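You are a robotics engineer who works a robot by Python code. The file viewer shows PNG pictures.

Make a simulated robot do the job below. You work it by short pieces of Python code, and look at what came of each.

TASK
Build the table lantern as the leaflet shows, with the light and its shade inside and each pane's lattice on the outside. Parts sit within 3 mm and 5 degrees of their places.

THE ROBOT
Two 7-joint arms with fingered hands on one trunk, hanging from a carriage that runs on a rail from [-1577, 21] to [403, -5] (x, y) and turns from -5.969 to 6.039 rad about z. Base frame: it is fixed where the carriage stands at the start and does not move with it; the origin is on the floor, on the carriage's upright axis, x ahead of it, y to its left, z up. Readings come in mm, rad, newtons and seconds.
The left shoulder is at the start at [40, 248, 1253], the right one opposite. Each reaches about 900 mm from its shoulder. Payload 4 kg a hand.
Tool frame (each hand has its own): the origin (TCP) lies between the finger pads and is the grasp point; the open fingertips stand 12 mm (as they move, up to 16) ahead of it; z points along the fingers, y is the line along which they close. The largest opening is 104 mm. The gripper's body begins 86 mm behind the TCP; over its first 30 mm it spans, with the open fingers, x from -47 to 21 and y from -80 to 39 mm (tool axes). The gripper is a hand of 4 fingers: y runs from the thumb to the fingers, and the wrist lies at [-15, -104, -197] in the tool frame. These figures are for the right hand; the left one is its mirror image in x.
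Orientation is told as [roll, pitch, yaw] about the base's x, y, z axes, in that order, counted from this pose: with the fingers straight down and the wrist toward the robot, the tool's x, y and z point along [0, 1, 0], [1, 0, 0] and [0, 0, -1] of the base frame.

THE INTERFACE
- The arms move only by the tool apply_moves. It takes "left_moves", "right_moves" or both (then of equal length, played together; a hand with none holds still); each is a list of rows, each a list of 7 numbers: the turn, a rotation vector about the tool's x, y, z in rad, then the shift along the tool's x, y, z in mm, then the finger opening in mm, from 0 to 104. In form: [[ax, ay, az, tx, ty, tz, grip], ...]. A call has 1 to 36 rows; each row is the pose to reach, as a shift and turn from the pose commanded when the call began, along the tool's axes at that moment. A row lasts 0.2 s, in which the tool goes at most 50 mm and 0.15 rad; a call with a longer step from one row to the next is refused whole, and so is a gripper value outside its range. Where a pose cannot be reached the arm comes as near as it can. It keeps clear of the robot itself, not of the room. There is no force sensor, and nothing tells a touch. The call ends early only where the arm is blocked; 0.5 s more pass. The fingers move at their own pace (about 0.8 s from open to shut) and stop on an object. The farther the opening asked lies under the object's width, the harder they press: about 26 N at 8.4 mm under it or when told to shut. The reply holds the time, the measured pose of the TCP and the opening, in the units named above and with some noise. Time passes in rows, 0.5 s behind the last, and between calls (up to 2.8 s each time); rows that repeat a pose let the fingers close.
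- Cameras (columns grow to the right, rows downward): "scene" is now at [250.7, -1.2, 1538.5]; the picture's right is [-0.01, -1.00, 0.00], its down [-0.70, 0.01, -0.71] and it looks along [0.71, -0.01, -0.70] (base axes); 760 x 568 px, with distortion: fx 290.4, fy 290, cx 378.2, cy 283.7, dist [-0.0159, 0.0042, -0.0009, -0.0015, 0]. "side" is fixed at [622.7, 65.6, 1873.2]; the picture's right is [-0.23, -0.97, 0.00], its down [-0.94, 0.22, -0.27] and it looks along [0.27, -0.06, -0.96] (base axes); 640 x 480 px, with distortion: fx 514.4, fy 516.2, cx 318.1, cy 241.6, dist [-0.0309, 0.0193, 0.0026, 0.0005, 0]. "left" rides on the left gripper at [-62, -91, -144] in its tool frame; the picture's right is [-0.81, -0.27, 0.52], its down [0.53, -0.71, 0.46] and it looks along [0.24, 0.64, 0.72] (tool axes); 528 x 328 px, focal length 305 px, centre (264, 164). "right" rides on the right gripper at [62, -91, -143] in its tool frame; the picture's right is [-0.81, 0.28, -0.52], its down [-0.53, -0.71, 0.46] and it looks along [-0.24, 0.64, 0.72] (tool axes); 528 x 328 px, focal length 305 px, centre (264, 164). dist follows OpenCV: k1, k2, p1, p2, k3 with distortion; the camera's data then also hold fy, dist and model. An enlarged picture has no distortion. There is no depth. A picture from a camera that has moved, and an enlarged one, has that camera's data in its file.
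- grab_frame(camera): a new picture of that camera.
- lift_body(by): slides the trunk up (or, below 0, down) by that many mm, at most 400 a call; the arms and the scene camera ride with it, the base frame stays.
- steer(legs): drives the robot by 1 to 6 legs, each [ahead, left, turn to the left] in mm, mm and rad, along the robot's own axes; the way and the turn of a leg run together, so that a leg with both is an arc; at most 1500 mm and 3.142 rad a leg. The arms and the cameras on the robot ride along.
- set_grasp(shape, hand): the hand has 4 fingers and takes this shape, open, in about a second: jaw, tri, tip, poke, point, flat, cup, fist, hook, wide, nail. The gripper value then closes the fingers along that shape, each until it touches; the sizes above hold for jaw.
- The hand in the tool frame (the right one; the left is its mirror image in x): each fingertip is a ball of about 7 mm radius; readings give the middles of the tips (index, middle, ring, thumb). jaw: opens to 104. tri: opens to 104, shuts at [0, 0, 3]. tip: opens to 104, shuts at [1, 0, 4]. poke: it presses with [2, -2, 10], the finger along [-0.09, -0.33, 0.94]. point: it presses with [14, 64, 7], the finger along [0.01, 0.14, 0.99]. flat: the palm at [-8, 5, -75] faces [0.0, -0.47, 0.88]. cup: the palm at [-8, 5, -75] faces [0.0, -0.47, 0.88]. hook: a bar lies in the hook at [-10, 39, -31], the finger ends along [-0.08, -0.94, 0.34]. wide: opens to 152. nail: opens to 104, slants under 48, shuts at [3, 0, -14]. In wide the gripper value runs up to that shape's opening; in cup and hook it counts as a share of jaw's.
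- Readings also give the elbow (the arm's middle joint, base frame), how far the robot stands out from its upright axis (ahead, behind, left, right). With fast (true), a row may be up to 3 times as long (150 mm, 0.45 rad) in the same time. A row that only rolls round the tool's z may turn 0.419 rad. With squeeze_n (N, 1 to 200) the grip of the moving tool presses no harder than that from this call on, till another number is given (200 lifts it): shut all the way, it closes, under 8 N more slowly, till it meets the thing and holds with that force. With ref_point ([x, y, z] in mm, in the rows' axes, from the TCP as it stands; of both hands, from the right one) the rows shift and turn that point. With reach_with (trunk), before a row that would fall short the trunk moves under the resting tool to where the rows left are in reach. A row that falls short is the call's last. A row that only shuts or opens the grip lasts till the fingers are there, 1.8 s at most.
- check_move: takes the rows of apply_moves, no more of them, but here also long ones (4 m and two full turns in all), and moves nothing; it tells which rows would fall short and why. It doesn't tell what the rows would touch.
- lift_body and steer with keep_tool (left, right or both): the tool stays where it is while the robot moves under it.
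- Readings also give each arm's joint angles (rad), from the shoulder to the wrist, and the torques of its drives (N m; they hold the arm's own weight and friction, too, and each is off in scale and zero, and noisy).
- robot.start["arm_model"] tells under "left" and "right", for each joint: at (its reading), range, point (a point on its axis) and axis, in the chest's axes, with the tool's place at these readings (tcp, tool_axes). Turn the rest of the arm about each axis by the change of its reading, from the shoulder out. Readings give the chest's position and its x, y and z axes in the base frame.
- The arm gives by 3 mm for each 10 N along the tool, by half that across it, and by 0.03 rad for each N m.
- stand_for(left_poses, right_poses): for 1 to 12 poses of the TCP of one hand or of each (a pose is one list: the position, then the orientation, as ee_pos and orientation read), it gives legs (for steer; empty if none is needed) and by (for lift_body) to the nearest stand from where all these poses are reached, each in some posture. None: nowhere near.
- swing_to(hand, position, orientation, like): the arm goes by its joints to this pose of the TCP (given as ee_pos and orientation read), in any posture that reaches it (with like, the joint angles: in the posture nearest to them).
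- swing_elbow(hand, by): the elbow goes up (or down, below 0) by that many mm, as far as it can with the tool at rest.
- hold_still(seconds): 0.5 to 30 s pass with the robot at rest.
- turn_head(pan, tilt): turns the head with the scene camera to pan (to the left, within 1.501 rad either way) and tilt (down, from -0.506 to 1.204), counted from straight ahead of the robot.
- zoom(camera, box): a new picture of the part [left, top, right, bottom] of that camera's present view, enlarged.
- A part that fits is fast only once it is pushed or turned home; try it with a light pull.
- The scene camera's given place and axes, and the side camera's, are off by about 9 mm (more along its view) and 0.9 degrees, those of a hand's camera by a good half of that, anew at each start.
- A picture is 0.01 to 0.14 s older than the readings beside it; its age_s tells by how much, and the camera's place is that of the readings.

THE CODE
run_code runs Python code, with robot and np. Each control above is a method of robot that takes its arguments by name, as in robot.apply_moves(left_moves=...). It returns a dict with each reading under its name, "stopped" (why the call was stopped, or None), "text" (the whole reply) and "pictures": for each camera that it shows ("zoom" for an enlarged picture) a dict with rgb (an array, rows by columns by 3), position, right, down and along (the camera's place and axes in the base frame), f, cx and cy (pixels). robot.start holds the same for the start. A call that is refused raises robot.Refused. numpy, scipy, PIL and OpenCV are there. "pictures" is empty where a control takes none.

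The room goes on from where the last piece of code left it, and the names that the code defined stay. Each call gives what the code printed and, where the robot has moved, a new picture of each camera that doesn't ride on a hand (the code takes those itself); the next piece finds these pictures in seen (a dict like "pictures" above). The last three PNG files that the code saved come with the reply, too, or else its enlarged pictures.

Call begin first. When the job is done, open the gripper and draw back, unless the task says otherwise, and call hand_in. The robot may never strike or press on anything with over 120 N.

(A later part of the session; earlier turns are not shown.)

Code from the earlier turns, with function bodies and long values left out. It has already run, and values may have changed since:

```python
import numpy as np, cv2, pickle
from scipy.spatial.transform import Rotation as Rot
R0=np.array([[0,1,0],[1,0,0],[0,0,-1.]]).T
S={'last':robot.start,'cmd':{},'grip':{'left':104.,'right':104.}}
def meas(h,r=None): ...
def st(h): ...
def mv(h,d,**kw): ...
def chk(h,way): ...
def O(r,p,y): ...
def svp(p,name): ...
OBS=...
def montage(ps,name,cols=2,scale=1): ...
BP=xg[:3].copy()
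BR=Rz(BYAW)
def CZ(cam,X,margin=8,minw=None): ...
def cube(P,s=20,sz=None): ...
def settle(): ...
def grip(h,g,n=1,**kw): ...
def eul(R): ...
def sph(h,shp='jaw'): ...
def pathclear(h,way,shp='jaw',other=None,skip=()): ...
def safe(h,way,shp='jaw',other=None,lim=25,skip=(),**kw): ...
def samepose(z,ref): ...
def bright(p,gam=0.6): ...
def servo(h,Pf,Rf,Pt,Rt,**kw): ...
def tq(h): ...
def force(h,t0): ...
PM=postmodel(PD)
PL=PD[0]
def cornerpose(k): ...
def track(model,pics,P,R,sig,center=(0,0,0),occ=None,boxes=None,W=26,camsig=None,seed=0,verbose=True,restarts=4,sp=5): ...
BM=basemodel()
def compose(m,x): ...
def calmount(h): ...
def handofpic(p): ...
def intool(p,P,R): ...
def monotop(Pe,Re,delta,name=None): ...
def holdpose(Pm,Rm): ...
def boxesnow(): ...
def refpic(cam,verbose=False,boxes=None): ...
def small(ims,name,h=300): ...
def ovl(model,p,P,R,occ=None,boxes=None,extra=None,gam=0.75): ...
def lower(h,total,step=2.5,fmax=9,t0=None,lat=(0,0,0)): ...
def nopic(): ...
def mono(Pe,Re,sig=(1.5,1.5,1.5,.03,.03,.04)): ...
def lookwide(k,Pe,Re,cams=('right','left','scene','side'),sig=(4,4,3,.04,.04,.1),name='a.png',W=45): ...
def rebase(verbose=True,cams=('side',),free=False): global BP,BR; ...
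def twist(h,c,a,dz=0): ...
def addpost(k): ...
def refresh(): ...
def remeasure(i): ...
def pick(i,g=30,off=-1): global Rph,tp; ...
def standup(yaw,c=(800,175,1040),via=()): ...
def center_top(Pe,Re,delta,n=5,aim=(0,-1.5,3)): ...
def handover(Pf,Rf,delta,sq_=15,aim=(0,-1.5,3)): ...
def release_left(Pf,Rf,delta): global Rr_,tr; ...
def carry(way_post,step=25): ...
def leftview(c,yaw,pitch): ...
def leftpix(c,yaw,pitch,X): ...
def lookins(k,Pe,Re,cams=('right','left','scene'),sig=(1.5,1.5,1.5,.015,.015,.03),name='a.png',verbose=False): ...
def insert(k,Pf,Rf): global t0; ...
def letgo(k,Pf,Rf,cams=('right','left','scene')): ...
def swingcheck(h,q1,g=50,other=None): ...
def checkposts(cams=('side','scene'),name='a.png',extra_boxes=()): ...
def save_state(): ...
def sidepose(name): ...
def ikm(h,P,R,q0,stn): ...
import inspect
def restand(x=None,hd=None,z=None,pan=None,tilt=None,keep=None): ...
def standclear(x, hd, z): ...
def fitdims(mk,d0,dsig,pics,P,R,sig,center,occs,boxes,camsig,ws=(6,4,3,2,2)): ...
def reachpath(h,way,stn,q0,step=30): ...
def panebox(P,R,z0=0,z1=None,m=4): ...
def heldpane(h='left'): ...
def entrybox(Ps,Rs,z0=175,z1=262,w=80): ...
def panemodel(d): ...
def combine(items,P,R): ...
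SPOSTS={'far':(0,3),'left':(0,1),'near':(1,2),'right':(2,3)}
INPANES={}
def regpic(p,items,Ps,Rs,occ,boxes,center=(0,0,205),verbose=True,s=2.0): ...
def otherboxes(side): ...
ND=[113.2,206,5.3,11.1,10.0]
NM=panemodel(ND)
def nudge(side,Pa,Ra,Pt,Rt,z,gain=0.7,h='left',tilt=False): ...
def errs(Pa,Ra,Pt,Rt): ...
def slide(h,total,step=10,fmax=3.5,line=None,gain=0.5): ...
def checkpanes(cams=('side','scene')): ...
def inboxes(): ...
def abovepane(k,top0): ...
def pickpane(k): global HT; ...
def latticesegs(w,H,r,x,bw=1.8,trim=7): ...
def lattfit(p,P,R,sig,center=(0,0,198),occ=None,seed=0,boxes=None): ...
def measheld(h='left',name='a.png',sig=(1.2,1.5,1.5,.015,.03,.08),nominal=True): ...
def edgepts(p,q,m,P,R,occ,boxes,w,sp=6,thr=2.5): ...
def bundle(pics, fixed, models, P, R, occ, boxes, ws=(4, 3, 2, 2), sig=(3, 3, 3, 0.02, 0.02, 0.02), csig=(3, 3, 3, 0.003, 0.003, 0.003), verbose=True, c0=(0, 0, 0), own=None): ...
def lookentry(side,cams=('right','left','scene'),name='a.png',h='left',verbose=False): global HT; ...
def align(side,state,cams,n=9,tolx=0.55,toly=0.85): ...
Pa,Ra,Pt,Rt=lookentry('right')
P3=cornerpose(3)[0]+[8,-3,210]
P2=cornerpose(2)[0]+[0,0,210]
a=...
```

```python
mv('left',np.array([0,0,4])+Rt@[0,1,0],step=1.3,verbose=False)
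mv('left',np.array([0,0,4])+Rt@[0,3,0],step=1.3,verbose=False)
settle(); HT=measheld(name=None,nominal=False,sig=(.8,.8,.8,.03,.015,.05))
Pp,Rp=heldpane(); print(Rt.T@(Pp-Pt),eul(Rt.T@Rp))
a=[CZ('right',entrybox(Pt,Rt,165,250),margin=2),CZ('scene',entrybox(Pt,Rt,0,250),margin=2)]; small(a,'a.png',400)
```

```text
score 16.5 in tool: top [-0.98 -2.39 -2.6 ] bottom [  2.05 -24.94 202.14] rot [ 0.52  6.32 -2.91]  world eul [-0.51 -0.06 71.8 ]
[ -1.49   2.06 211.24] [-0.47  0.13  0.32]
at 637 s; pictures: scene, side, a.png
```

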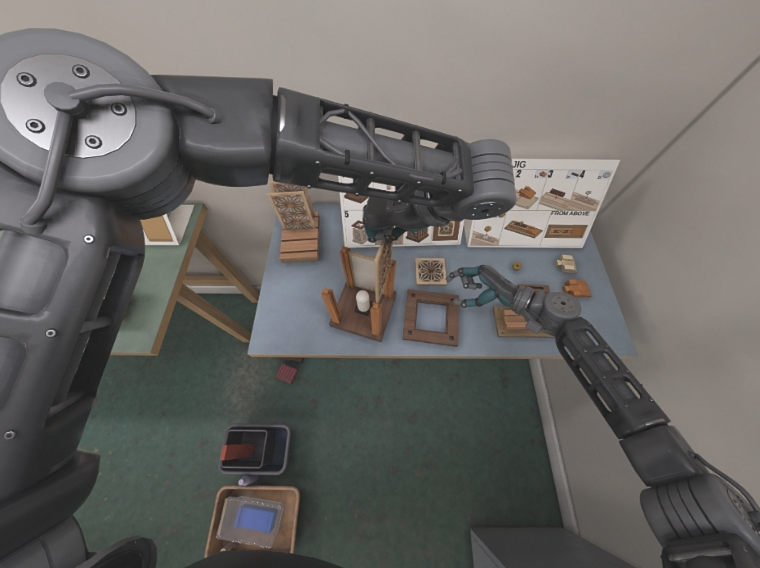

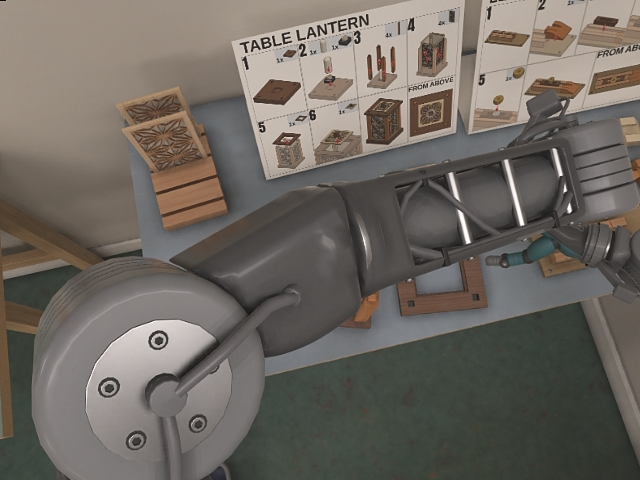

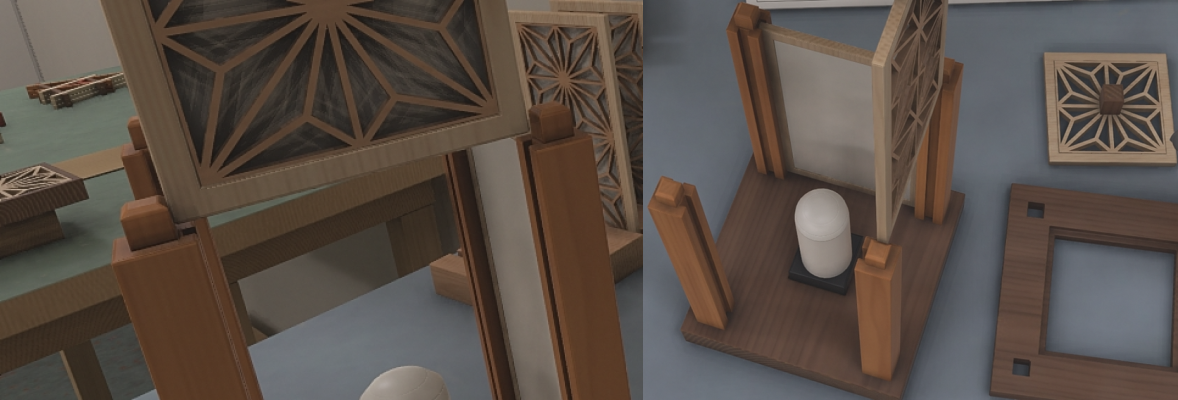

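```python
_le=lookentry
src=inspect.getsource(lookentry).replace("    return Pa,Ra,Ps,Rs","    LAST.update(qs=qs,occ=occ)\n    return Pa,Ra,Ps,Rs"); LAST={}; exec(src)
def posttops(side,Pa,Ra):
    Ps,Rs=sidepose(side); qs=LAST['qs']; occ=LAST['occ']; out={}
    ref={p['cam']:p for p in qs}
    for k in SPOSTS[side]:
        Pk,Rk=cornerpose(k); bx=[(BM[1],BP,BR),(NM[1],Pa,Ra)]+inboxes()+[(PM[1],*cornerpose(j)) for j in range(4) if j!=k]
        ps=[samepose(CZ(c,cube(Pk+[0,0,200],24),margin=2),ref[c]) for c in ref]
        Pf,Rf=track(PM,ps,Pk,Rk,(1,1,.3,.003,.003,.03),(0,0,PL),occ,bx,camsig={c:3e-5 for c in ref},verbose=True,restarts=2,W=16)
        tp=Rs.T@(Pf+Rf@[0,0,PL]-Ps); out[k]=tp; print(' post',k,'top',tp,'yaw',eul(Rk.T@Rf)[2]); LAST['im%d'%k]=[ovl(NM,dict(p,rgb=ovl(PM,p,Pf,Rf,occ,bx)),Pa,Ra,occ,[(PM[1],Pf,Rf)],gam=1) for p in ps]
    return out
mv('left',np.array([0,0,4])+Rt@[1,-1.5,0],step=1.5,verbose=False)
Pa,Ra,Pt,Rt=lookentry('right',verbose=True,name=None)
pt=posttops('right',Pa,Ra)
small(LAST['im2'],'a.png',328); small(LAST['im3'],'b.png',328)
```

```text
reg right [-4.04 -1.28 -0.46] refcam right 674 [-0.1  -0.13 -0.13] [-0.49  0.36  0.13] 0.29
  reg scene [-0.26 -0.43  0.68] refcam scene 941 [-0.05  0.07  0.1 ] [ 0.01  0.06 -0.02] 0.24
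track 4.9 [('right', 218, 0.34, [-0.0, -0.0]), ('scene', 373, 0.26, [0.0, 0.0])]
  raw [  2.04   1.2  215.59] outside cams [  1.41   1.36 214.77]
  bundle [('right', 536, 0.13, 596, 0.3), ('left', 1561, 0.09, 199, 0.47), ('scene', 314, 0.27, 783, 0.24), ('left', 1117, 0.18, 167, 0.29)]
pane rel [  1.31   1.34 214.68] [-0.04 -0.02  0.08] top [  1.25   1.5  420.68] inhand [ 0.96  6.3  -2.93] -2.7
track 4.47 [('right', 266, 0.2, [-0.0, 0.0]), ('left', 12, 0.54, [-0.0, 0.0]), ('scene', 138, 0.69, [0.0, -0.0])]
 post 2 top [  0.19  64.59 206.46] yaw 2.37
track 4.71 [('right', 253, 0.35, [-0.0, 0.0]), ('left', 139, 0.56, [0.0, -0.0]), ('scene', 228, 0.15, [-0.0, -0.0])]
 post 3 top [  0.12 -64.38 206.52] yaw -0.12
at 638 s; pictures: scene, side, a.png, b.png
```

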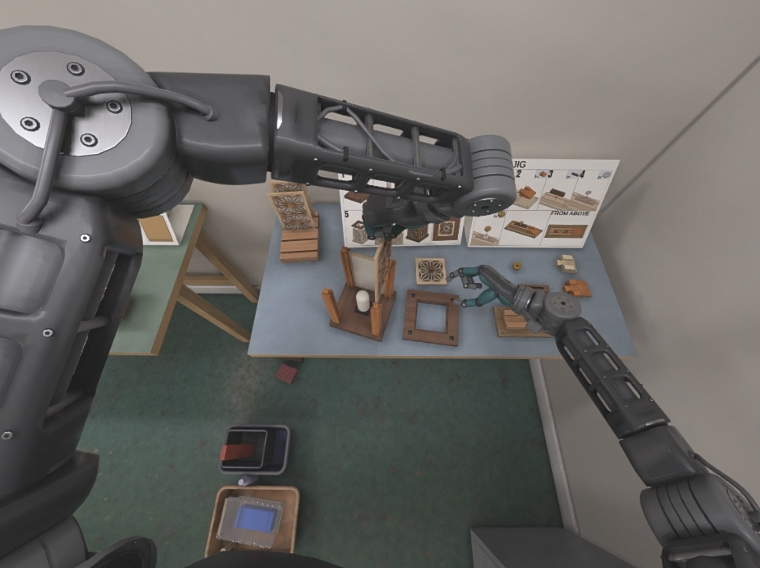

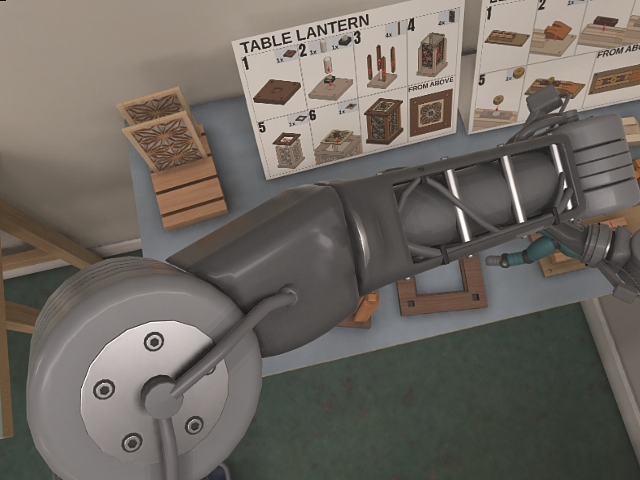

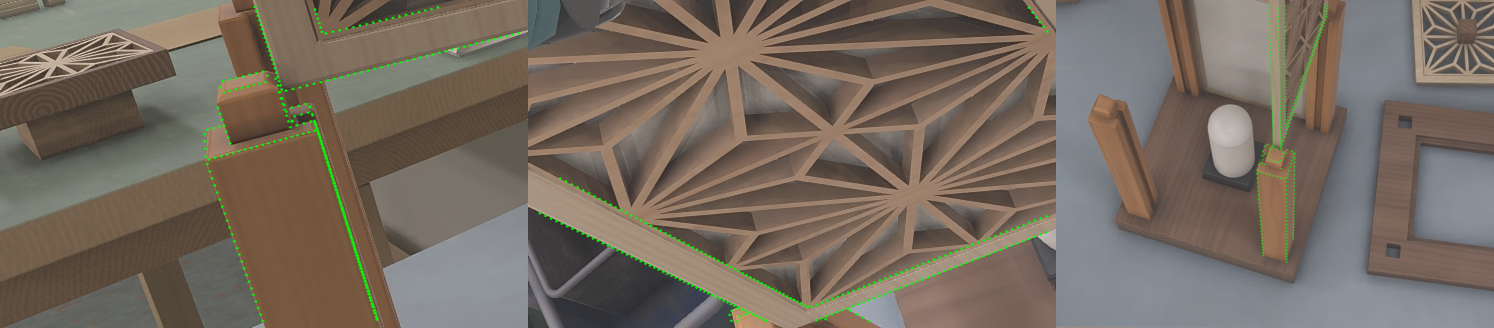

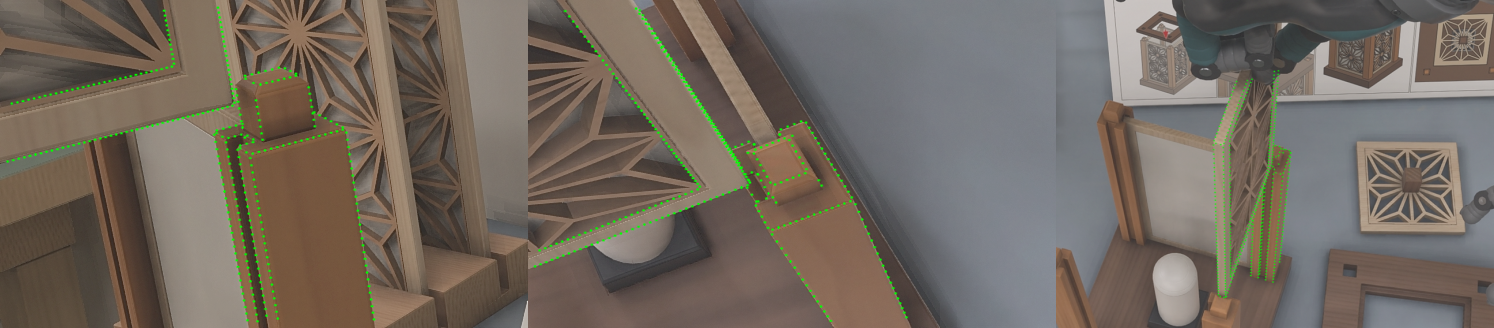

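```python
def descend(side,state,cams,n=16,off=(0,0,0),tolx=0.6,toly=0.95):
    Pa,Ra,Pt,Rt=state; sh=Rt@np.array(off,float); roll0=eul(R0@HT[1])[0]
    for i in range(n):
        e=errs(Pa,Ra,Pt+sh,Rt); roll=eul(R0@HT[1])[0]; print('   err',np.round(e,2))
        zc=(Rt.T@(Pa-Pt))[2]
        if e[3]<208 and abs(roll-roll0)>0.5: print('CAUGHT'); return (Pa,Ra,Pt,Rt),False
        if e[3]>=208: roll0=roll
        if zc<204.3: print('in'); return (Pa,Ra,Pt,Rt),True
        good=max(abs(e[0]),abs(e[1]))<tolx and abs(e[2])<toly
        if e[3]>209.2: zn=zc-(1.5 if e[3]>211 else 1.0)
        elif e[3]>206.6: zn=zc-1.6 if good else (zc-0.4 if e[3]>207.8 else zc+2.5)
        else: zn=zc-1.5
        nudge(side,Pa,Ra,Pt+sh,Rt,zn,gain=0.55 if not good else 0.3)
        Pa,Ra,Pt,Rt=lookentry(side,cams)
    return (Pa,Ra,Pt,Rt),False
(Pa,Ra,Pt,Rt),ok=descend('right',(Pa,Ra,Pt,Rt),('right','left','scene'),off=(0.0,0.1,0))
```

```text
err [  1.39   1.23   1.24 214.64]
pane rel [  0.03   0.87 213.05] [ 0.05 -0.    0.07] top [  0.03   0.68 419.05] inhand [ 0.97  6.31 -2.92] -2.6
   err [  0.1   -0.04   0.77 213.  ]
pane rel [  0.45  -0.34 211.33] [-0.19 -0.1  -1.5 ] top [  0.13   0.34 417.33] inhand [ 0.58  6.23 -4.53] -2.4
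   err [ -1.03   1.94  -0.44 211.14]
pane rel [  1.49   0.02 210.19] [-0.12 -0.11 -1.03] top [  1.1    0.44 416.19] inhand [ 0.57  6.23 -4.54] -2.4
   err [  0.47   2.5   -0.08 210.07]
pane rel [  0.22   0.74 209.07] [-0.11 -0.1  -0.53] top [ -0.12   1.12 415.07] inhand [ 0.57  6.24 -4.54] -2.4
   err [ -0.3    0.75   0.64 208.97]
pane rel [  0.26   0.74 208.93] [-0.08 -0.09 -0.03] top [ -0.07   1.03 414.93] inhand [ 0.57  6.23 -4.54] -2.4
   err [  0.23   0.29   0.64 208.85]
pane rel [  1.01  -1.59 206.75] [-0.4  -0.25  1.27] top [  0.09  -0.18 412.75] inhand [ 0.41  6.08 -3.2 ] -2.4
   err [  2.25  -0.24  -1.69 206.36]
pane rel [  1.42  -6.75 205.93] [-2.29 -0.14  1.18] top [  0.73   1.47 411.76] inhand [-1.5   6.01 -3.13] -2.6
   err [  2.58   0.26  -6.85 203.67]
CAUGHT
at 645 s; pictures: scene, side, a.png
```

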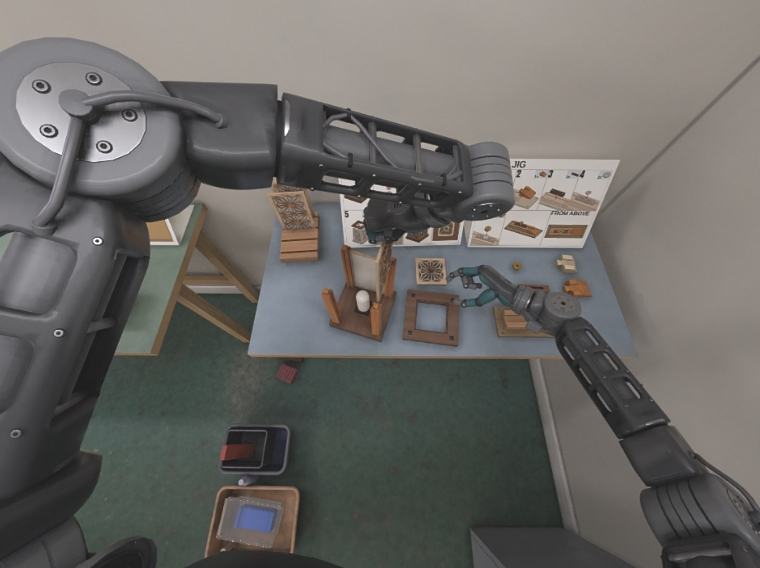

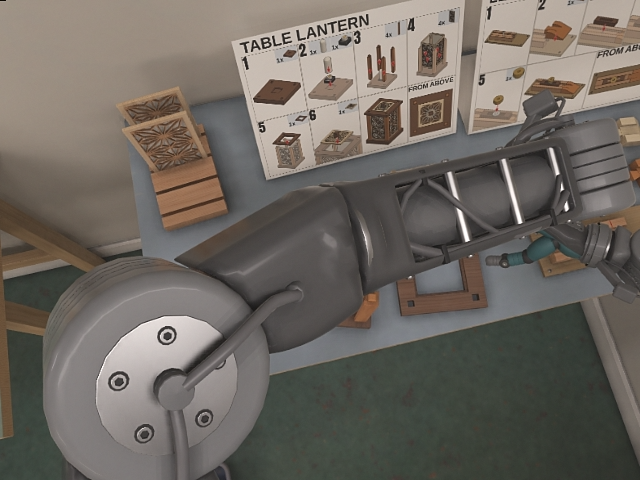

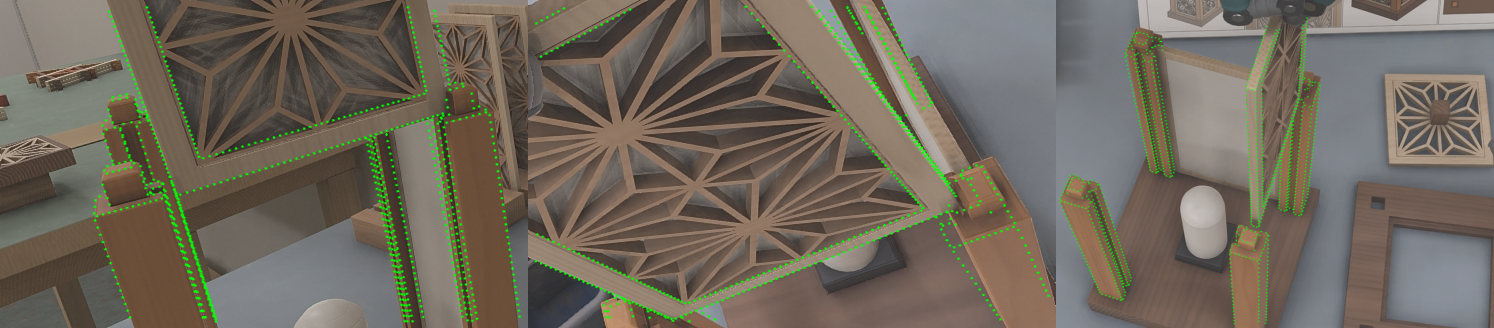

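```python
mv('left',np.array([0,0,3.5])+Rt@[0,-1.5,0],step=1.3,verbose=False)
mv('left',np.array([0,0,3.5])+Rt@[-0.5,0,0],step=1.3,verbose=False)
HT=measheld(name=None,nominal=False,sig=(.8,.8,.8,.03,.015,.05))
Pa,Ra,Pt,Rt=lookentry('right')
def descend(side,state,cams,n=16,off=(0,0,0),tolx=0.5,toly=0.85):
    Pa,Ra,Pt,Rt=state; sh=Rt@np.array(off,float); roll0=eul(R0@HT[1])[0]
    for i in range(n):
        e=errs(Pa,Ra,Pt+sh,Rt); roll=eul(R0@HT[1])[0]; print('   err',np.round(e,2))
        zc=(Rt.T@(Pa-Pt))[2]; zhi=2*zc-e[3]; ex=max(abs(e[0]),abs(e[1]))
        if e[3]<207.4 and (abs(roll-roll0)>0.35 or ex>1.15 or abs(e[2])>1.6):
            print('   caught -> up'); mv('left',[0,0,max(3.5,211-e[3])],step=1.5,verbose=False); Pa,Ra,Pt,Rt=lookentry(side,cams); roll0=eul(R0@HT[1])[0]; continue
        if e[3]>=207.4: roll0=roll
        if zhi<204.5: print('in'); return (Pa,Ra,Pt,Rt),True
        good=ex<tolx and abs(e[2])<toly
        if e[3]>209.0: zn=zc-(1.5 if e[3]>211 else 0.9)
        elif e[3]>206.6: zn=zc-(e[3]-206.0) if good else (zc-0.3 if e[3]>207.7 else zc+2.5)
        else: zn=zc-1.5
        nudge(side,Pa,Ra,Pt+sh,Rt,zn,gain=0.55 if not good else 0.2)
        Pa,Ra,Pt,Rt=lookentry(side,cams)
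    return (Pa,Ra,Pt,Rt),False
(Pa,Ra,Pt,Rt),ok=descend('right',(Pa,Ra,Pt,Rt),('right','left','scene'),off=(-0.1,0.2,0),n=12)
```

```text
score 14.7 in tool: top [-1.78 -2.5  -2.43] bottom [  2.06 -24.06 202.4 ] rot [ 0.73  6.06 -3.15]  world eul [-0.21 -0.21 72.64]
pane rel [ -1.2   -1.69 213.19] [-0.06 -0.26  0.82] top [ -2.15  -1.48 419.19] inhand [ 0.77  6.06 -3.16] -2.4
   err [ -0.29  -1.9   -1.89 213.13]
pane rel [ -0.16  -1.59 211.42] [-0.41 -0.24  0.34] top [ -1.02  -0.1  417.42] inhand [ 0.4   6.08 -3.16] -2.5
   err [  0.28  -0.39  -1.79 211.01]
pane rel [ -0.56  -0.63 208.91] [-0.49 -0.24 -0.16] top [ -1.42   1.13 414.9 ] inhand [ 0.41  6.06 -3.16] -2.6
   err [ -0.62  -0.3   -0.83 208.43]
pane rel [  0.45  -0.4  208.86] [-0.48 -0.24 -0.15] top [ -0.41   1.35 414.85] inhand [ 0.4   6.08 -3.16] -2.4
   err [  0.4    0.7   -0.6  208.38]
pane rel [ -0.77   0.5  208.76] [-0.46 -0.24  0.35] top [ -1.66   2.14 414.75] inhand [ 0.42  6.08 -3.15] -2.4
   err [ -0.33  -1.01   0.3  208.31]
pane rel [ -0.22   0.4  207.55] [-0.31 -0.31 -1.21] top [ -1.31   1.53 413.54] inhand [ 0.48  6.02 -4.23] -2.4
   err [ -1.31   1.08   0.2  207.24]
   caught -> up
pane rel [ -0.03   0.42 212.16] [-0.27 -0.32 -1.21] top [ -1.15   1.42 418.15] inhand [ 0.49  6.02 -4.23] -2.4
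   err [ -1.12   1.26   0.22 211.89]
pane rel [  0.17   0.48 210.98] [-0.24 -0.31 -0.43] top [ -0.94   1.34 416.97] inhand [ 0.49  6.03 -4.22] -2.3
   err [ -0.16   0.69   0.28 210.74]
pane rel [  0.18   0.47 209.42] [-0.24 -0.31 -0.43] top [ -0.94   1.34 415.42] inhand [ 0.5   6.02 -4.23] -2.3
   err [ -0.14   0.7    0.27 209.19]
pane rel [  0.81  -0.36 208.22] [-0.37 -0.45  1.14] top [ -0.83   0.93 414.21] inhand [ 0.41  5.88 -3.14] -2.2
   err [  2.03  -0.21  -0.56 207.86]
pane rel [ -0.19  -0.78 208.14] [-0.45 -0.46  0.63] top [ -1.87   0.81 414.13] inhand [ 0.4   5.87 -3.14] -2.3
   err [  0.54  -0.71  -0.98 207.7 ]
pane rel [ -0.21  -0.77 208.16] [-0.56 -0.48  0.14] top [ -1.95   1.25 414.14] inhand [ 0.4   5.87 -3.14] -2.3
   err [  0.02  -0.24  -0.97 207.6 ]
pane rel [  0.68   0.48 210.03] [-0.48 -0.47  0.15] top [ -1.02   2.21 416.02] inhand [ 0.39  5.86 -3.14] -2.4
at 660 s; pictures: scene, side, a.png
```

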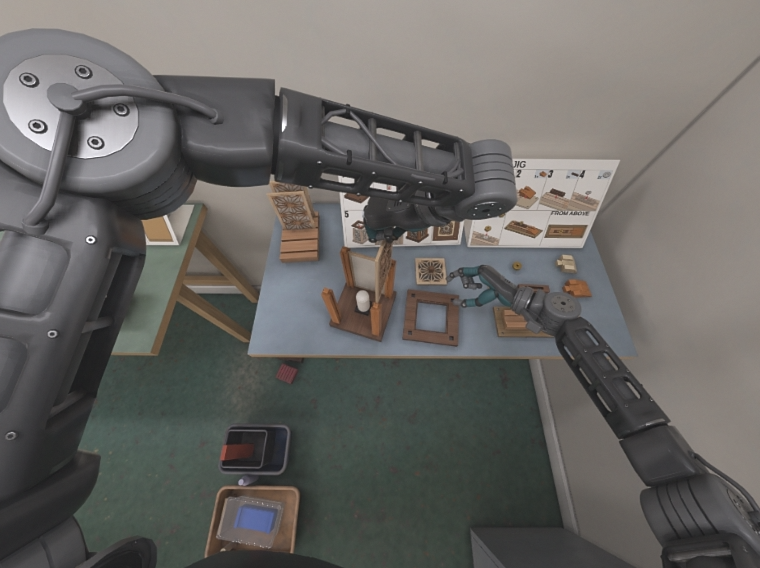

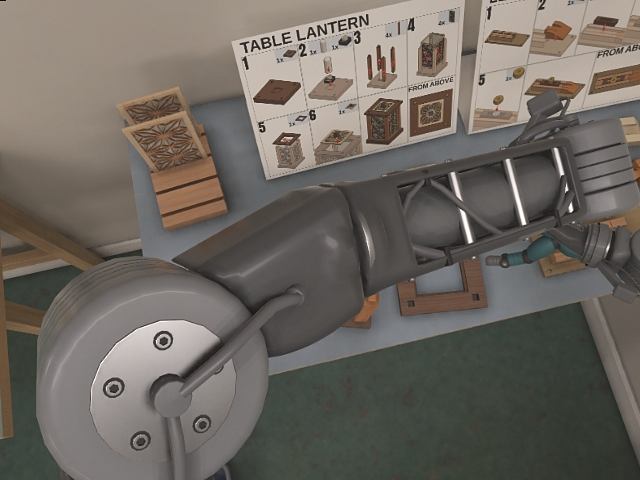

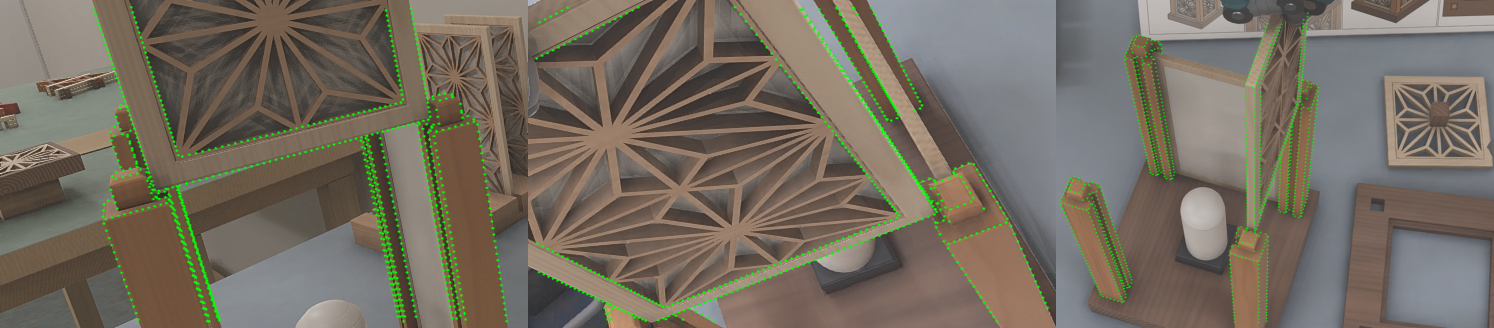

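```python
def corners(Pa,Ra,Pt,Rt): return [Rt.T@(Pa+Ra@[0,s*ND[0]/2,0]-Pt) for s in (-1,1)]
def nudge2(Pa,Ra,Pt,Rt,dx0,dx1,dy,dz,droll=0,dpitch=0,h='left',step=2.5):
    yaw=(dx0-dx1)/ND[0]; D=Rt@Rot.from_rotvec([np.radians(droll),np.radians(dpitch),yaw]).as_matrix()@Rt.T
    servo(h,Pa,Ra,Pa+Rt@[(dx0+dx1)/2,dy,dz],D@Ra,step=step,verbose=False)
def twostage(side,state,cams,first=1,n=14,tolx=0.55,off=(0,0)):
    Pa,Ra,Pt,Rt=state; sg=1 if first==1 else -1; roll0=eul(R0@HT[1])[0]
    for i in range(n):
        c=corners(Pa,Ra,Pt+Rt@[off[0],off[1],0],Rt); a,b=c[first],c[1-first]; y=(c[0][1]+c[1][1])/2; roll=eul(R0@HT[1])[0]; ang=eul(Rt.T@Ra)
        stage=1 if a[2]>205.6 else 2; k=a if stage==1 else b; yt=-0.25*sg if stage==1 else 0.2*sg
        print('   stage',stage,'x',np.round([c[0][0],c[1][0]],2),'y %.2f'%y,'z',np.round([c[0][2],c[1][2]],2))
        if b[2]<204.8 and abs(b[0])<1.2: print('in'); return (Pa,Ra,Pt,Rt),True
        if k[2]<207.35 and (abs(roll-roll0)>0.4 or abs(k[0])>1.15 or abs(y)>1.9):
            print('   caught -> up'); mv('left',[0,0,2.0 if stage==2 else 3],step=1.5,verbose=False); Pa,Ra,Pt,Rt=lookentry(side,cams); roll0=eul(R0@HT[1])[0]; continue
        if k[2]>=207.35: roll0=roll
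        good=abs(k[0])<tolx and abs(y-yt)<0.95
        if k[2]>209.0: dz=-(min(k[2]-209.5,4) if k[2]>211 else 0.9)
        elif k[2]>206.6: dz=-(k[2]-205.6) if good else (-0.25 if k[2]>207.6 else 0.0)
        else: dz=-1.5
        g=0.55 if not good else 0.2; droll=(-1.9*sg-ang[0]) if (stage==1 and a[2]>209.5 and abs(ang[0]+1.9*sg)>0.5) else 0
        if droll: dz=max(dz,-1)+abs(np.radians(droll))*56*0.5
        nudge2(Pa,Ra,Pt,Rt,-g*c[0][0],-g*c[1][0],-g*(y-yt),dz,droll)
        Pa,Ra,Pt,Rt=lookentry(side,cams)
    return (Pa,Ra,Pt,Rt),False
mv('left',[0,0,2],verbose=False); Pa,Ra,Pt,Rt=lookentry('right')
(Pa,Ra,Pt,Rt),ok=twostage('right',(Pa,Ra,Pt,Rt),('right','left','scene'),first=1,off=(0,0.1))
```

```text
pane rel [  0.69   0.51 211.93] [-0.48 -0.47  0.16] top [ -1.     2.24 417.91] inhand [ 0.4   5.87 -3.13] -2.3
   stage 1 x [0.84 0.54] y 0.41 z [212.4  211.45]
pane rel [ -0.24   1.15 211.7 ] [-1.82 -0.37  0.24] top [ -1.6    7.68 417.59] inhand [ 0.48  5.86 -3.13] -2.3
   stage 1 x [-0.02 -0.47] y 1.05 z [213.49 209.9 ]
pane rel [  0.12   0.31 211.55] [-1.81 -0.38  0.2 ] top [ -1.26   6.81 417.44] inhand [ 0.48  5.87 -3.13] -2.3
   stage 1 x [ 0.31 -0.07] y 0.21 z [213.34 209.76]
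pane rel [  0.19   0.76 210.43] [-1.73 -0.36 -0.42] top [ -1.05   6.97 416.33] inhand [ 0.48  5.87 -3.57] -2.2
   stage 1 x [-0.24  0.62] y 0.66 z [212.13 208.73]
pane rel [  0.5    0.51 210.25] [-1.57 -0.44 -0.95] top [ -1.     6.17 416.17] inhand [ 0.6   5.85 -4.25] -2.3
   stage 1 x [-0.45  1.45] y 0.41 z [211.8  208.71]
pane rel [ -0.35   0.32 210.14] [-1.53 -0.45 -0.45] top [ -1.91   5.84 416.06] inhand [ 0.6   5.85 -4.25] -2.2
   stage 1 x [-0.8   0.11] y 0.22 z [211.65 208.63]
pane rel [  0.05   2.31 207.46] [-1.05 -0.32 -0.37] top [ -1.07   6.08 413.42] inhand [ 1.11  5.99 -4.21] -2.3
   stage 1 x [-0.32  0.42] y 2.21 z [208.5  206.43]
   caught -> up
pane rel [  2.31   0.74 209.85] [-1.55 -0.99  2.7 ] top [ -1.49   6.14 415.75] inhand [ 0.93  5.2  -1.06] -2.3
   stage 1 x [ 4.94 -0.32] y 0.64 z [211.38 208.32]
pane rel [  1.93   0.3  207.12] [-1.62 -1.16  2.42] top [ -2.5    5.95 413.  ] inhand [ 0.92  5.01 -0.88] -2.2
   stage 2 x [ 4.28 -0.43] y 0.20 z [208.72 205.52]
pane rel [ -0.19   0.39 207.24] [-1.64 -0.6   0.41] top [ -2.39   6.27 413.15] inhand [ 0.82  5.63 -1.94] -2.3
   stage 1 x [ 0.2  -0.58] y 0.29 z [208.86 205.62]
pane rel [ -0.71   0.34 206.11] [-1.54 -0.73 -0.1 ] top [ -3.32   5.87 412.02] inhand [ 0.9   5.46 -1.99] -2.7
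   stage 2 x [-0.84 -0.59] y 0.24 z [207.63 204.59]
pane rel [ -0.55   0.35 206.07] [-1.63 -0.51 -0.04] top [ -2.37   6.2  411.98] inhand [ 0.82  5.69 -1.92] -2.6
   stage 2 x [-0.6  -0.49] y 0.25 z [207.68 204.47]
pane rel [ -0.46   0.32 204.87] [-1.64 -0.53 -0.05] top [ -2.36   6.23 410.77] inhand [ 0.81  5.66 -1.93] -2.6
   stage 2 x [-0.52 -0.4 ] y 0.22 z [206.49 203.24]
pane rel [ -0.44   0.28 203.83] [-1.64 -0.55 -0.04] top [ -2.42   6.18 409.73] inhand [ 0.8   5.65 -1.92] -2.6
   stage 2 x [-0.49 -0.38] y 0.18 z [205.45 202.21]
pane rel [ -0.11   0.24 202.71] [-1.71 -0.54 -0.49] top [ -2.01   6.39 408.6 ] inhand [ 0.69  5.64 -2.43] -2.5
at 676 s; pictures: scene, side, a.png
```

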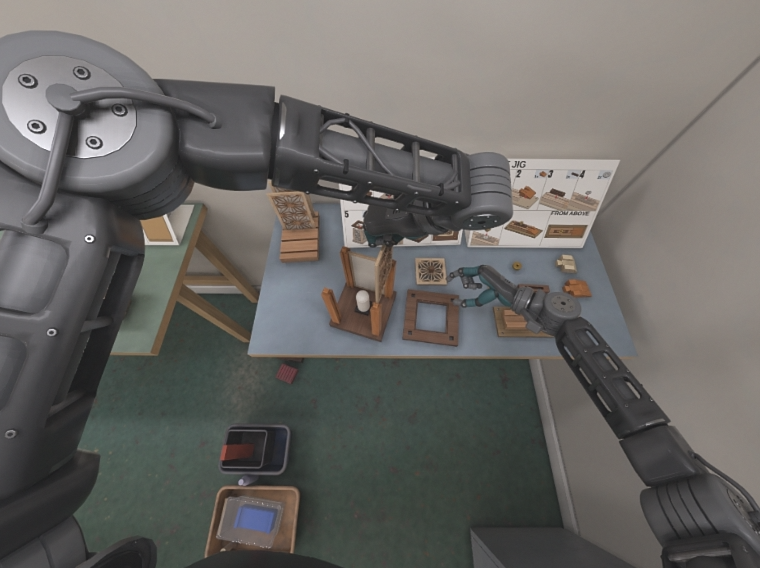

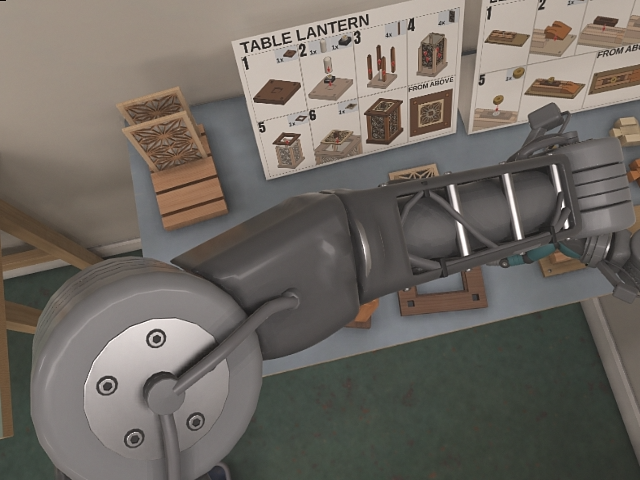

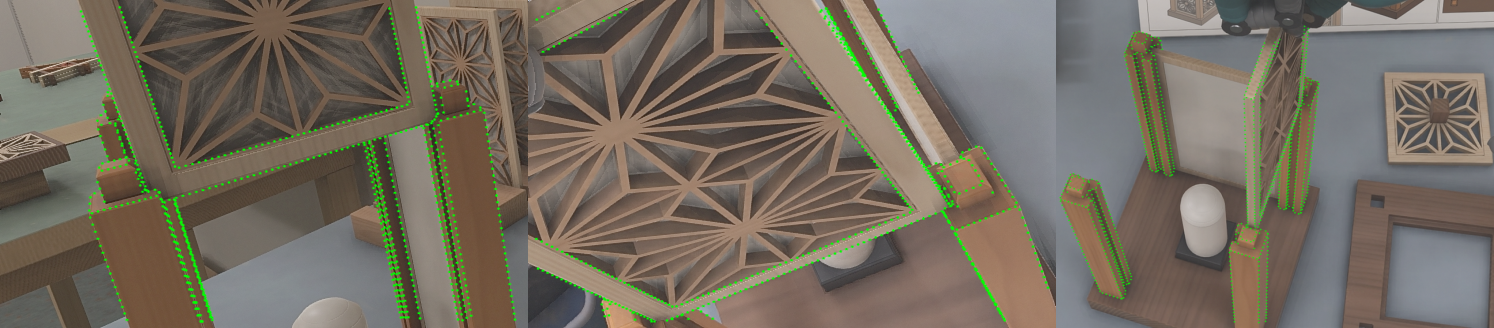

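```python
def straighten(side,state,cams):
    Pa,Ra,Pt,Rt=state
    for f,dz in ((0.5,-4),(0.9,-4)):
        ang=eul(Rt.T@Ra); t0=tq('left'); nudge2(Pa,Ra,Pt,Rt,0,0,0,dz,-f*ang[0],-f*ang[1],step=2); print(force('left',t0))
        Pa,Ra,Pt,Rt=lookentry(side,cams)
    return Pa,Ra,Pt,Rt
cams=('right','left','scene')
Pa,Ra,Pt,Rt=straighten('right',(Pa,Ra,Pt,Rt),cams)
def lineof(Pa,Ra,Pt,Rt):
    e=Rt.T@(Pa+Ra@[0,0,200]-Pt); return meas('left')[0]-Rt@[e[0],e[1],0]
print(pathclear('left',[(S['cmd']['left'][0]-[0,0,195],None,None)],'tip',sph('right','tip')),chk('left',[(S['cmd']['left'][0]-[0,0,197],None,None)]).split('\n')[0])
Pl=lineof(Pa,Ra,Pt,Rt); slide('left',20,5,line=Pl); slide('left',60,10,line=Pl)
Pa,Ra,Pt,Rt=lookentry('right',cams)
```

```text
[-0.06 -0.1  -0.67]
pane rel [  0.66   0.39 198.02] [-0.83 -0.29 -1.34] top [ -0.3    3.41 404.  ] inhand [ 0.49  5.5  -3.24] -2.3
[-0.   -0.27  0.7 ]
pane rel [ -1.25   0.72 193.86] [ 0.15  0.37 -1.96] top [  0.06   0.13 399.86] inhand [ 0.94  6.17 -3.76] -2.6
({'post3': 43, 'post2': 22, 'p_far': 53}, np.float64(0.0)) every row is in reach
5 dz 4.2 e [-0.6  1.4] F [-0.1  0.2  0.1]
10 dz 6.6 e [-0.7  2. ] F [0.1 0.2 0.2]
15 dz 5.0 e [-0.7 -0.7] F [ 0.1 -0.4 -1. ]
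20 dz 2.6 e [0.4 0.5] F [-0.2  0.6  1.1]
10 dz 11.4 e [ 0.7 -0.7] F [ 0.2 -0.2  0.1]
20 dz 10.0 e [-1.   0.3] F [-0.6 -0.3  0. ]
30 dz 10.1 e [-1.1  0.2] F [ 0.5  0.5 -0.7]
40 dz 10.0 e [ 0.4 -1.2] F [ 0.  -0.1 -0. ]
50 dz 10.1 e [-0.3  0.3] F [ 0.2 -0.1 -0. ]
60 dz 8.3 e [0.5 0.2] F [-0.2  0.2  0.1]
pane rel [ -0.67  -0.47 115.33] [ 0.02 -0.24 -1.1 ] top [ -1.55  -0.53 321.32] inhand [ 0.97  5.63 -2.88] -2.4
at 689 s; pictures: scene, side, a.png
```

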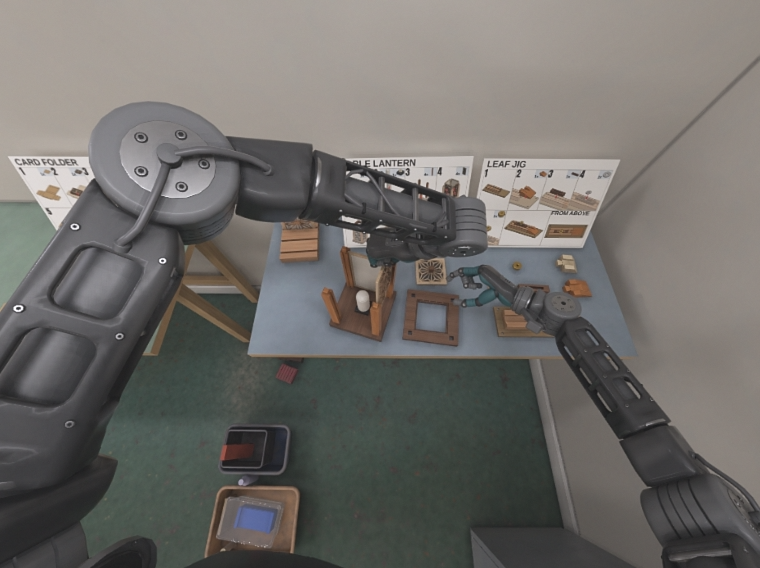

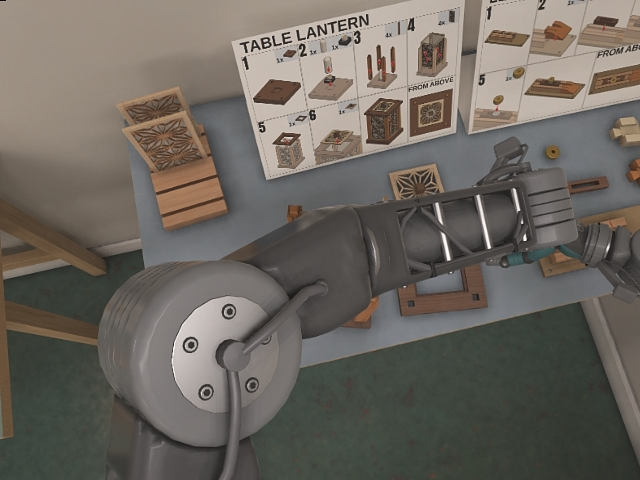

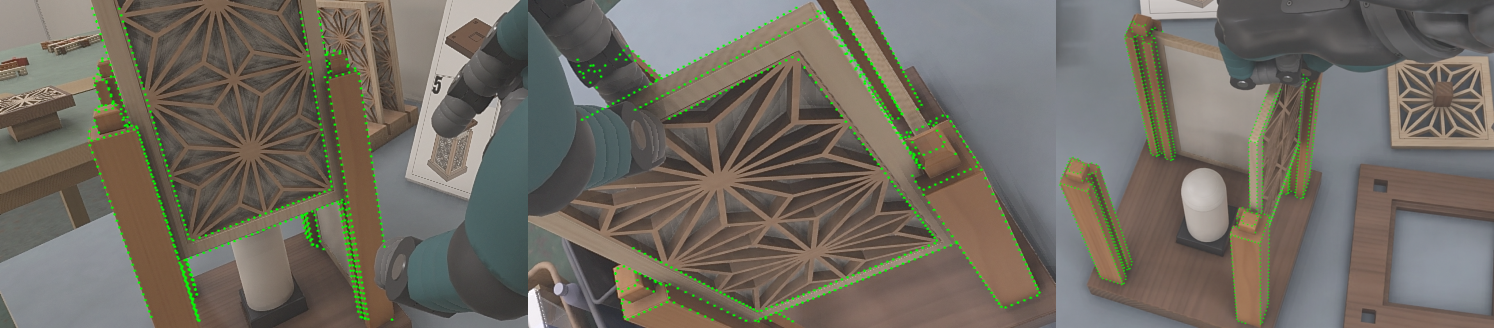

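```python
mv('right',[-15,-40,-10],verbose=False)
c=corners(Pa,Ra,Pt,Rt); nudge2(Pa,Ra,Pt,Rt,-c[0][0],-c[1][0],0.4,-3,0,0.15)
Pa,Ra,Pt,Rt=lookentry('right',cams,name=None)
Pl=lineof(Pa,Ra,Pt,Rt); zb=(Rt.T@(Pa-Pt))[2]
slide('left',zb-8,11,line=Pl)
Pa,Ra,Pt,Rt=lookentry('right',cams); st('left')
```

```text
pane rel [ -0.12   0.26 112.49] [ 0.    0.23 -0.33] top [  0.7    0.25 318.49] inhand [ 0.6   5.97 -3.36] -2.2
11 dz 11.8 e [-0.5 -1.6] F [-0.4  0.1  0.1]
22 dz 11.6 e [1.4 0.1] F [0.1 0.2 0. ]
33 dz 10.9 e [-1.1 -0.5] F [-0.1 -0.5  0.8]
44 dz 10.3 e [-0.   0.4] F [ 0.3  0.5 -0.9]
55 dz 10.4 e [0.4 0.3] F [ 0.  -0.   0.6]
66 dz 11.7 e [-0.  0.] F [ 0.2 -0.  -0.7]
77 dz 10.1 e [-0.2  0. ] F [-0.1  0.1  0.2]
88 dz 10.8 e [-0.4  1.3] F [0.3 0.5 0. ]
99 dz 11.9 e [1.5 0.8] F [ 0.1 -0.2 -0.2]
104 dz 5.1 e [ 0.5 -0.5] F [-0.   0.2 -0.1]
pane rel [-0.14  0.38  7.39] [ 0.01  0.04 -0.47] top [  0.     0.35 213.39] inhand [ 0.61  5.74 -3.39] -2.4
left pos [ 787.6  -62.6 1100.2] ori [-1.  -5.6 74.9] open 0.1 err [-1.   -1.26  0.95] [ 0.    0.27 -0.35] q [ 1.55  0.04 -2.17  1.24  1.49 -1.7   2.81] elb [ 667.  117. 1471.]
at 700 s; pictures: scene, side, a.png
```

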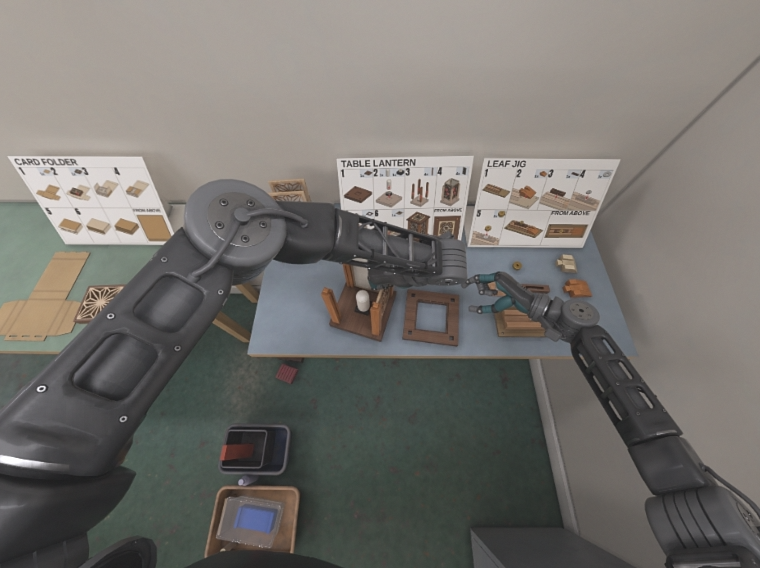

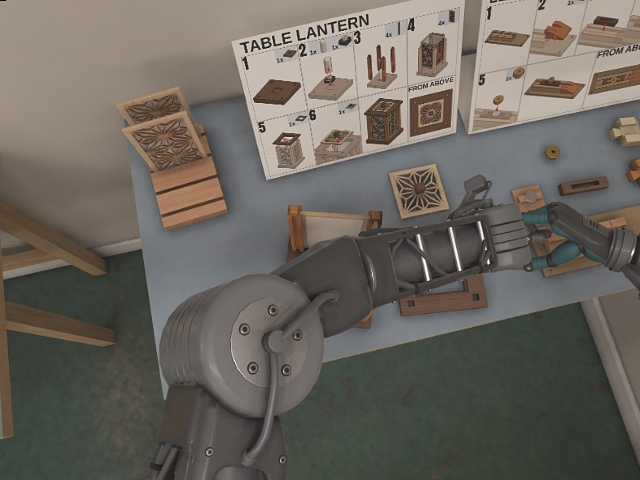

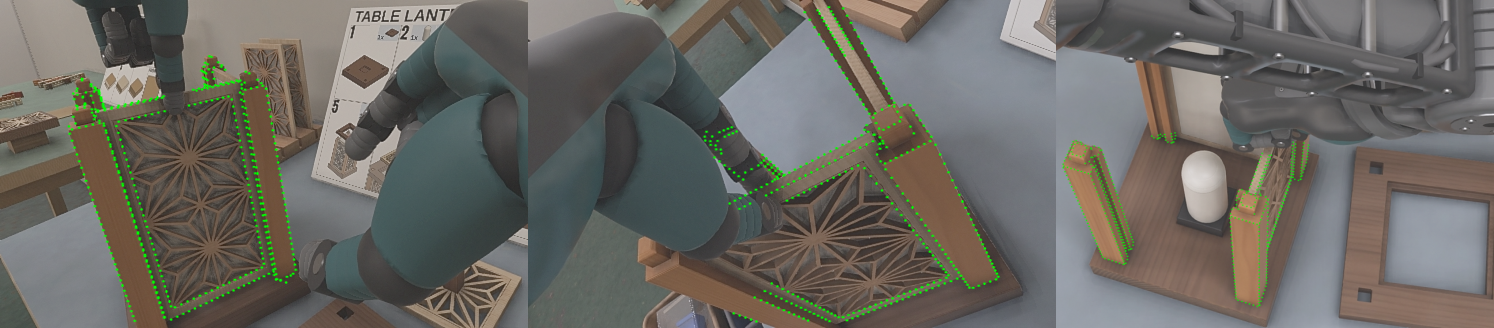

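```python
def setdown(side,cams):
    done,t0=lower('left',12,step=2,fmax=3.5)
    Pa,Ra,Pt,Rt=lookentry(side,cams); z=(Rt.T@(Pa-Pt))[2]
    assert z<1.2,'not down'
    mv('left',[0,0,0.7],verbose=False)
    grip('left',12); grip('left',24); mv('left',[0,0,30],step=6,verbose=False); mv('left',[0,0,150],step=30)
    INPANES[side]=sidepose(side); OBS['p_'+side]=(Pt+[0,0,103],Rt,np.array([3,57,103.]))
setdown('right',cams)
```

```text
(2, np.float64(2.3), [0.7, 0.5, -0.6])
    (4, np.float64(3.6), [0.2, 0.6, 0.6])
    (6, np.float64(5.8), [0.2, 0.6, 0.4])
    (8, np.float64(6.9), [0.5, 0.6, 0.4])
    (10, np.float64(8.4), [-1.1, 1.2, 7.3])
pane rel [-0.11  8.8   0.16] [-0.04 -0.09 -0.51] top [ -0.41   8.94 206.16] inhand [ 0.71  5.44 -3.49] -2.8
left pos [ 789.8  -61.8 1268.1] ori [-1.  -5.7 74.8] open 23.6 err [ 1.2  -0.46 -1.85] [ 0.06  0.25 -0.46] q [ 1.81  0.17 -2.    1.42  1.59 -1.93  2.76] elb [ 671.  153. 1559.]
at 710 s; pictures: scene, side, a.png
```

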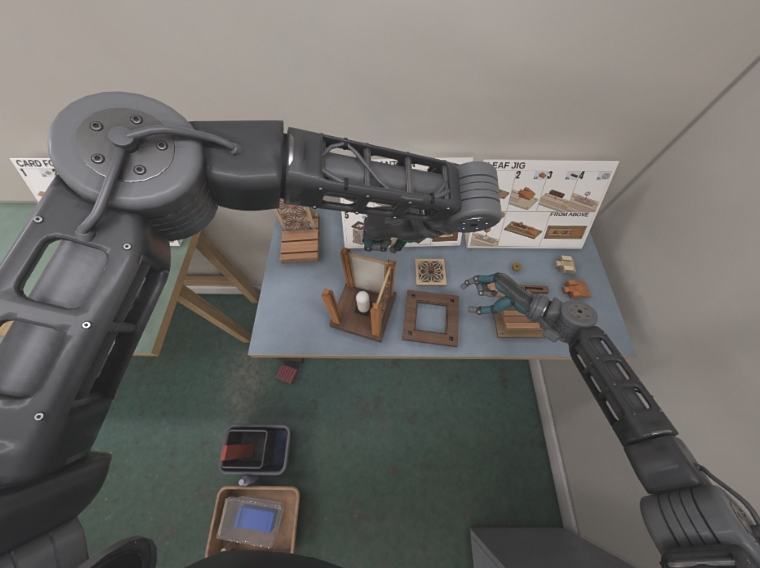

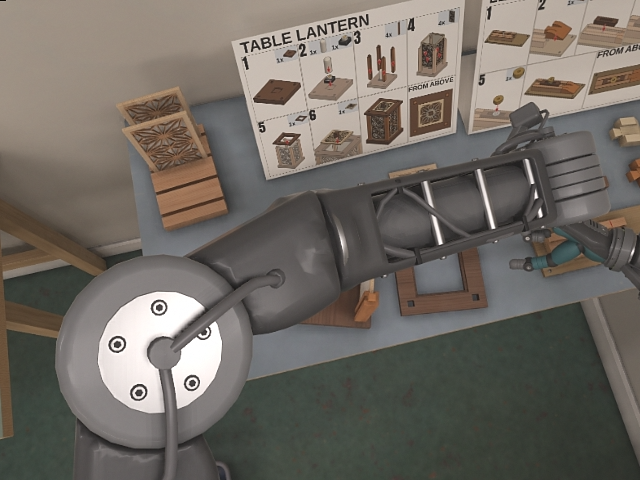

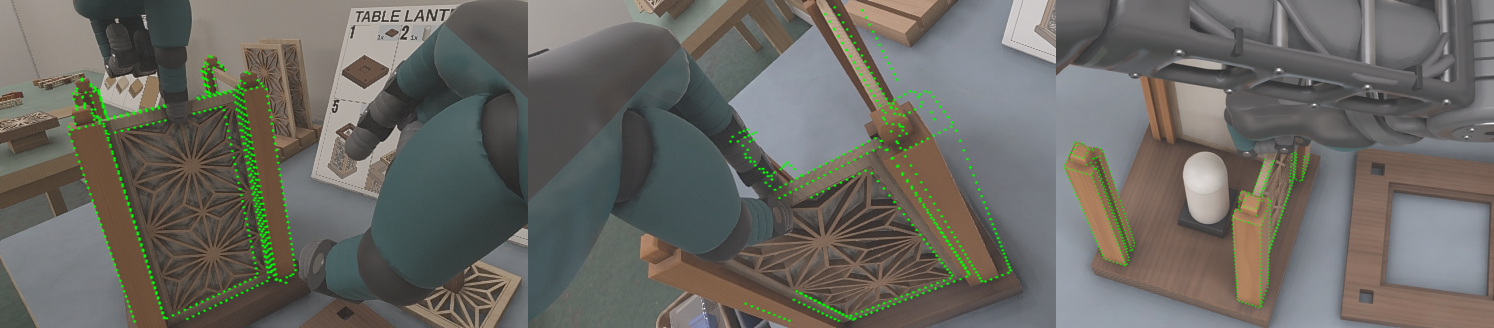

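```python
safe('left',[(np.array([860,40,1320.]),O(0,-3,45),None),(np.array([930,200,1340.]),O(0,0,3),None)],'tip',other=sph('right','tip'))
safe('right',[(np.array([700,-330,1220.]),O(15,-10,15),None),(np.array([660,-380,1300.]),O(0,0,15),None)],'tip',other=sph('left','tip'))
settle(); rebase(); checkposts(extra_boxes=inboxes()); checkpanes()
svp(CZ('scene',np.r_[cube(BP,100,5),cube(BP+[0,0,215],80,5)],margin=2),'a.png')
```

```text
path {} 0.0 every row is in reach
left pos [ 930.9  198.2 1339.7] ori [-0.1  0.3  2.7] open 23.6 err [ 0.9 -1.8 -0.3] [-0.07  0.34 -0.31] q [ 2.15  1.16 -2.16  1.8   1.23 -1.11  1.07] elb [ 576.  456. 1564.]
path {} 0.0 every row is in reach
right pos [ 660.1 -380.3 1301.5] ori [ 0.1 -0.1 15.1] open 44.3 err [ 0.1 -0.3  1.5] [ 0.14 -0.08  0.13] q [ 1.35  1.25 -1.32  2.1   1.34 -1.02  0.32] elb [ 246. -576. 1475.]
track 3.48 [('side', 255, 0.21, [-0.0, 0.0])]
base moved [0.05 0.02 0.  ] 0.02
0 foot [-0.31  0.    0.71] top [-0.91 -0.34  0.71] yaw -0.15
1 foot [-0.17 -0.04  0.66] top [-0.93 -0.41  0.66] yaw -0.45
2 foot [-0.14  0.25  0.67] top [-0.96 -0.18  0.67] yaw 0.3
3 foot [-1.22  0.26  0.85] top [-0.85 -0.44  0.85] yaw 0.17
far bottom [ 0.25 -0.12  1.16] top [  0.94   0.05 207.16] yaw 0.25
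right bottom [0.   2.89 3.95] top [ -0.02   2.47 209.95] yaw -0.41
at 715 s; pictures: scene, side, a.png
```

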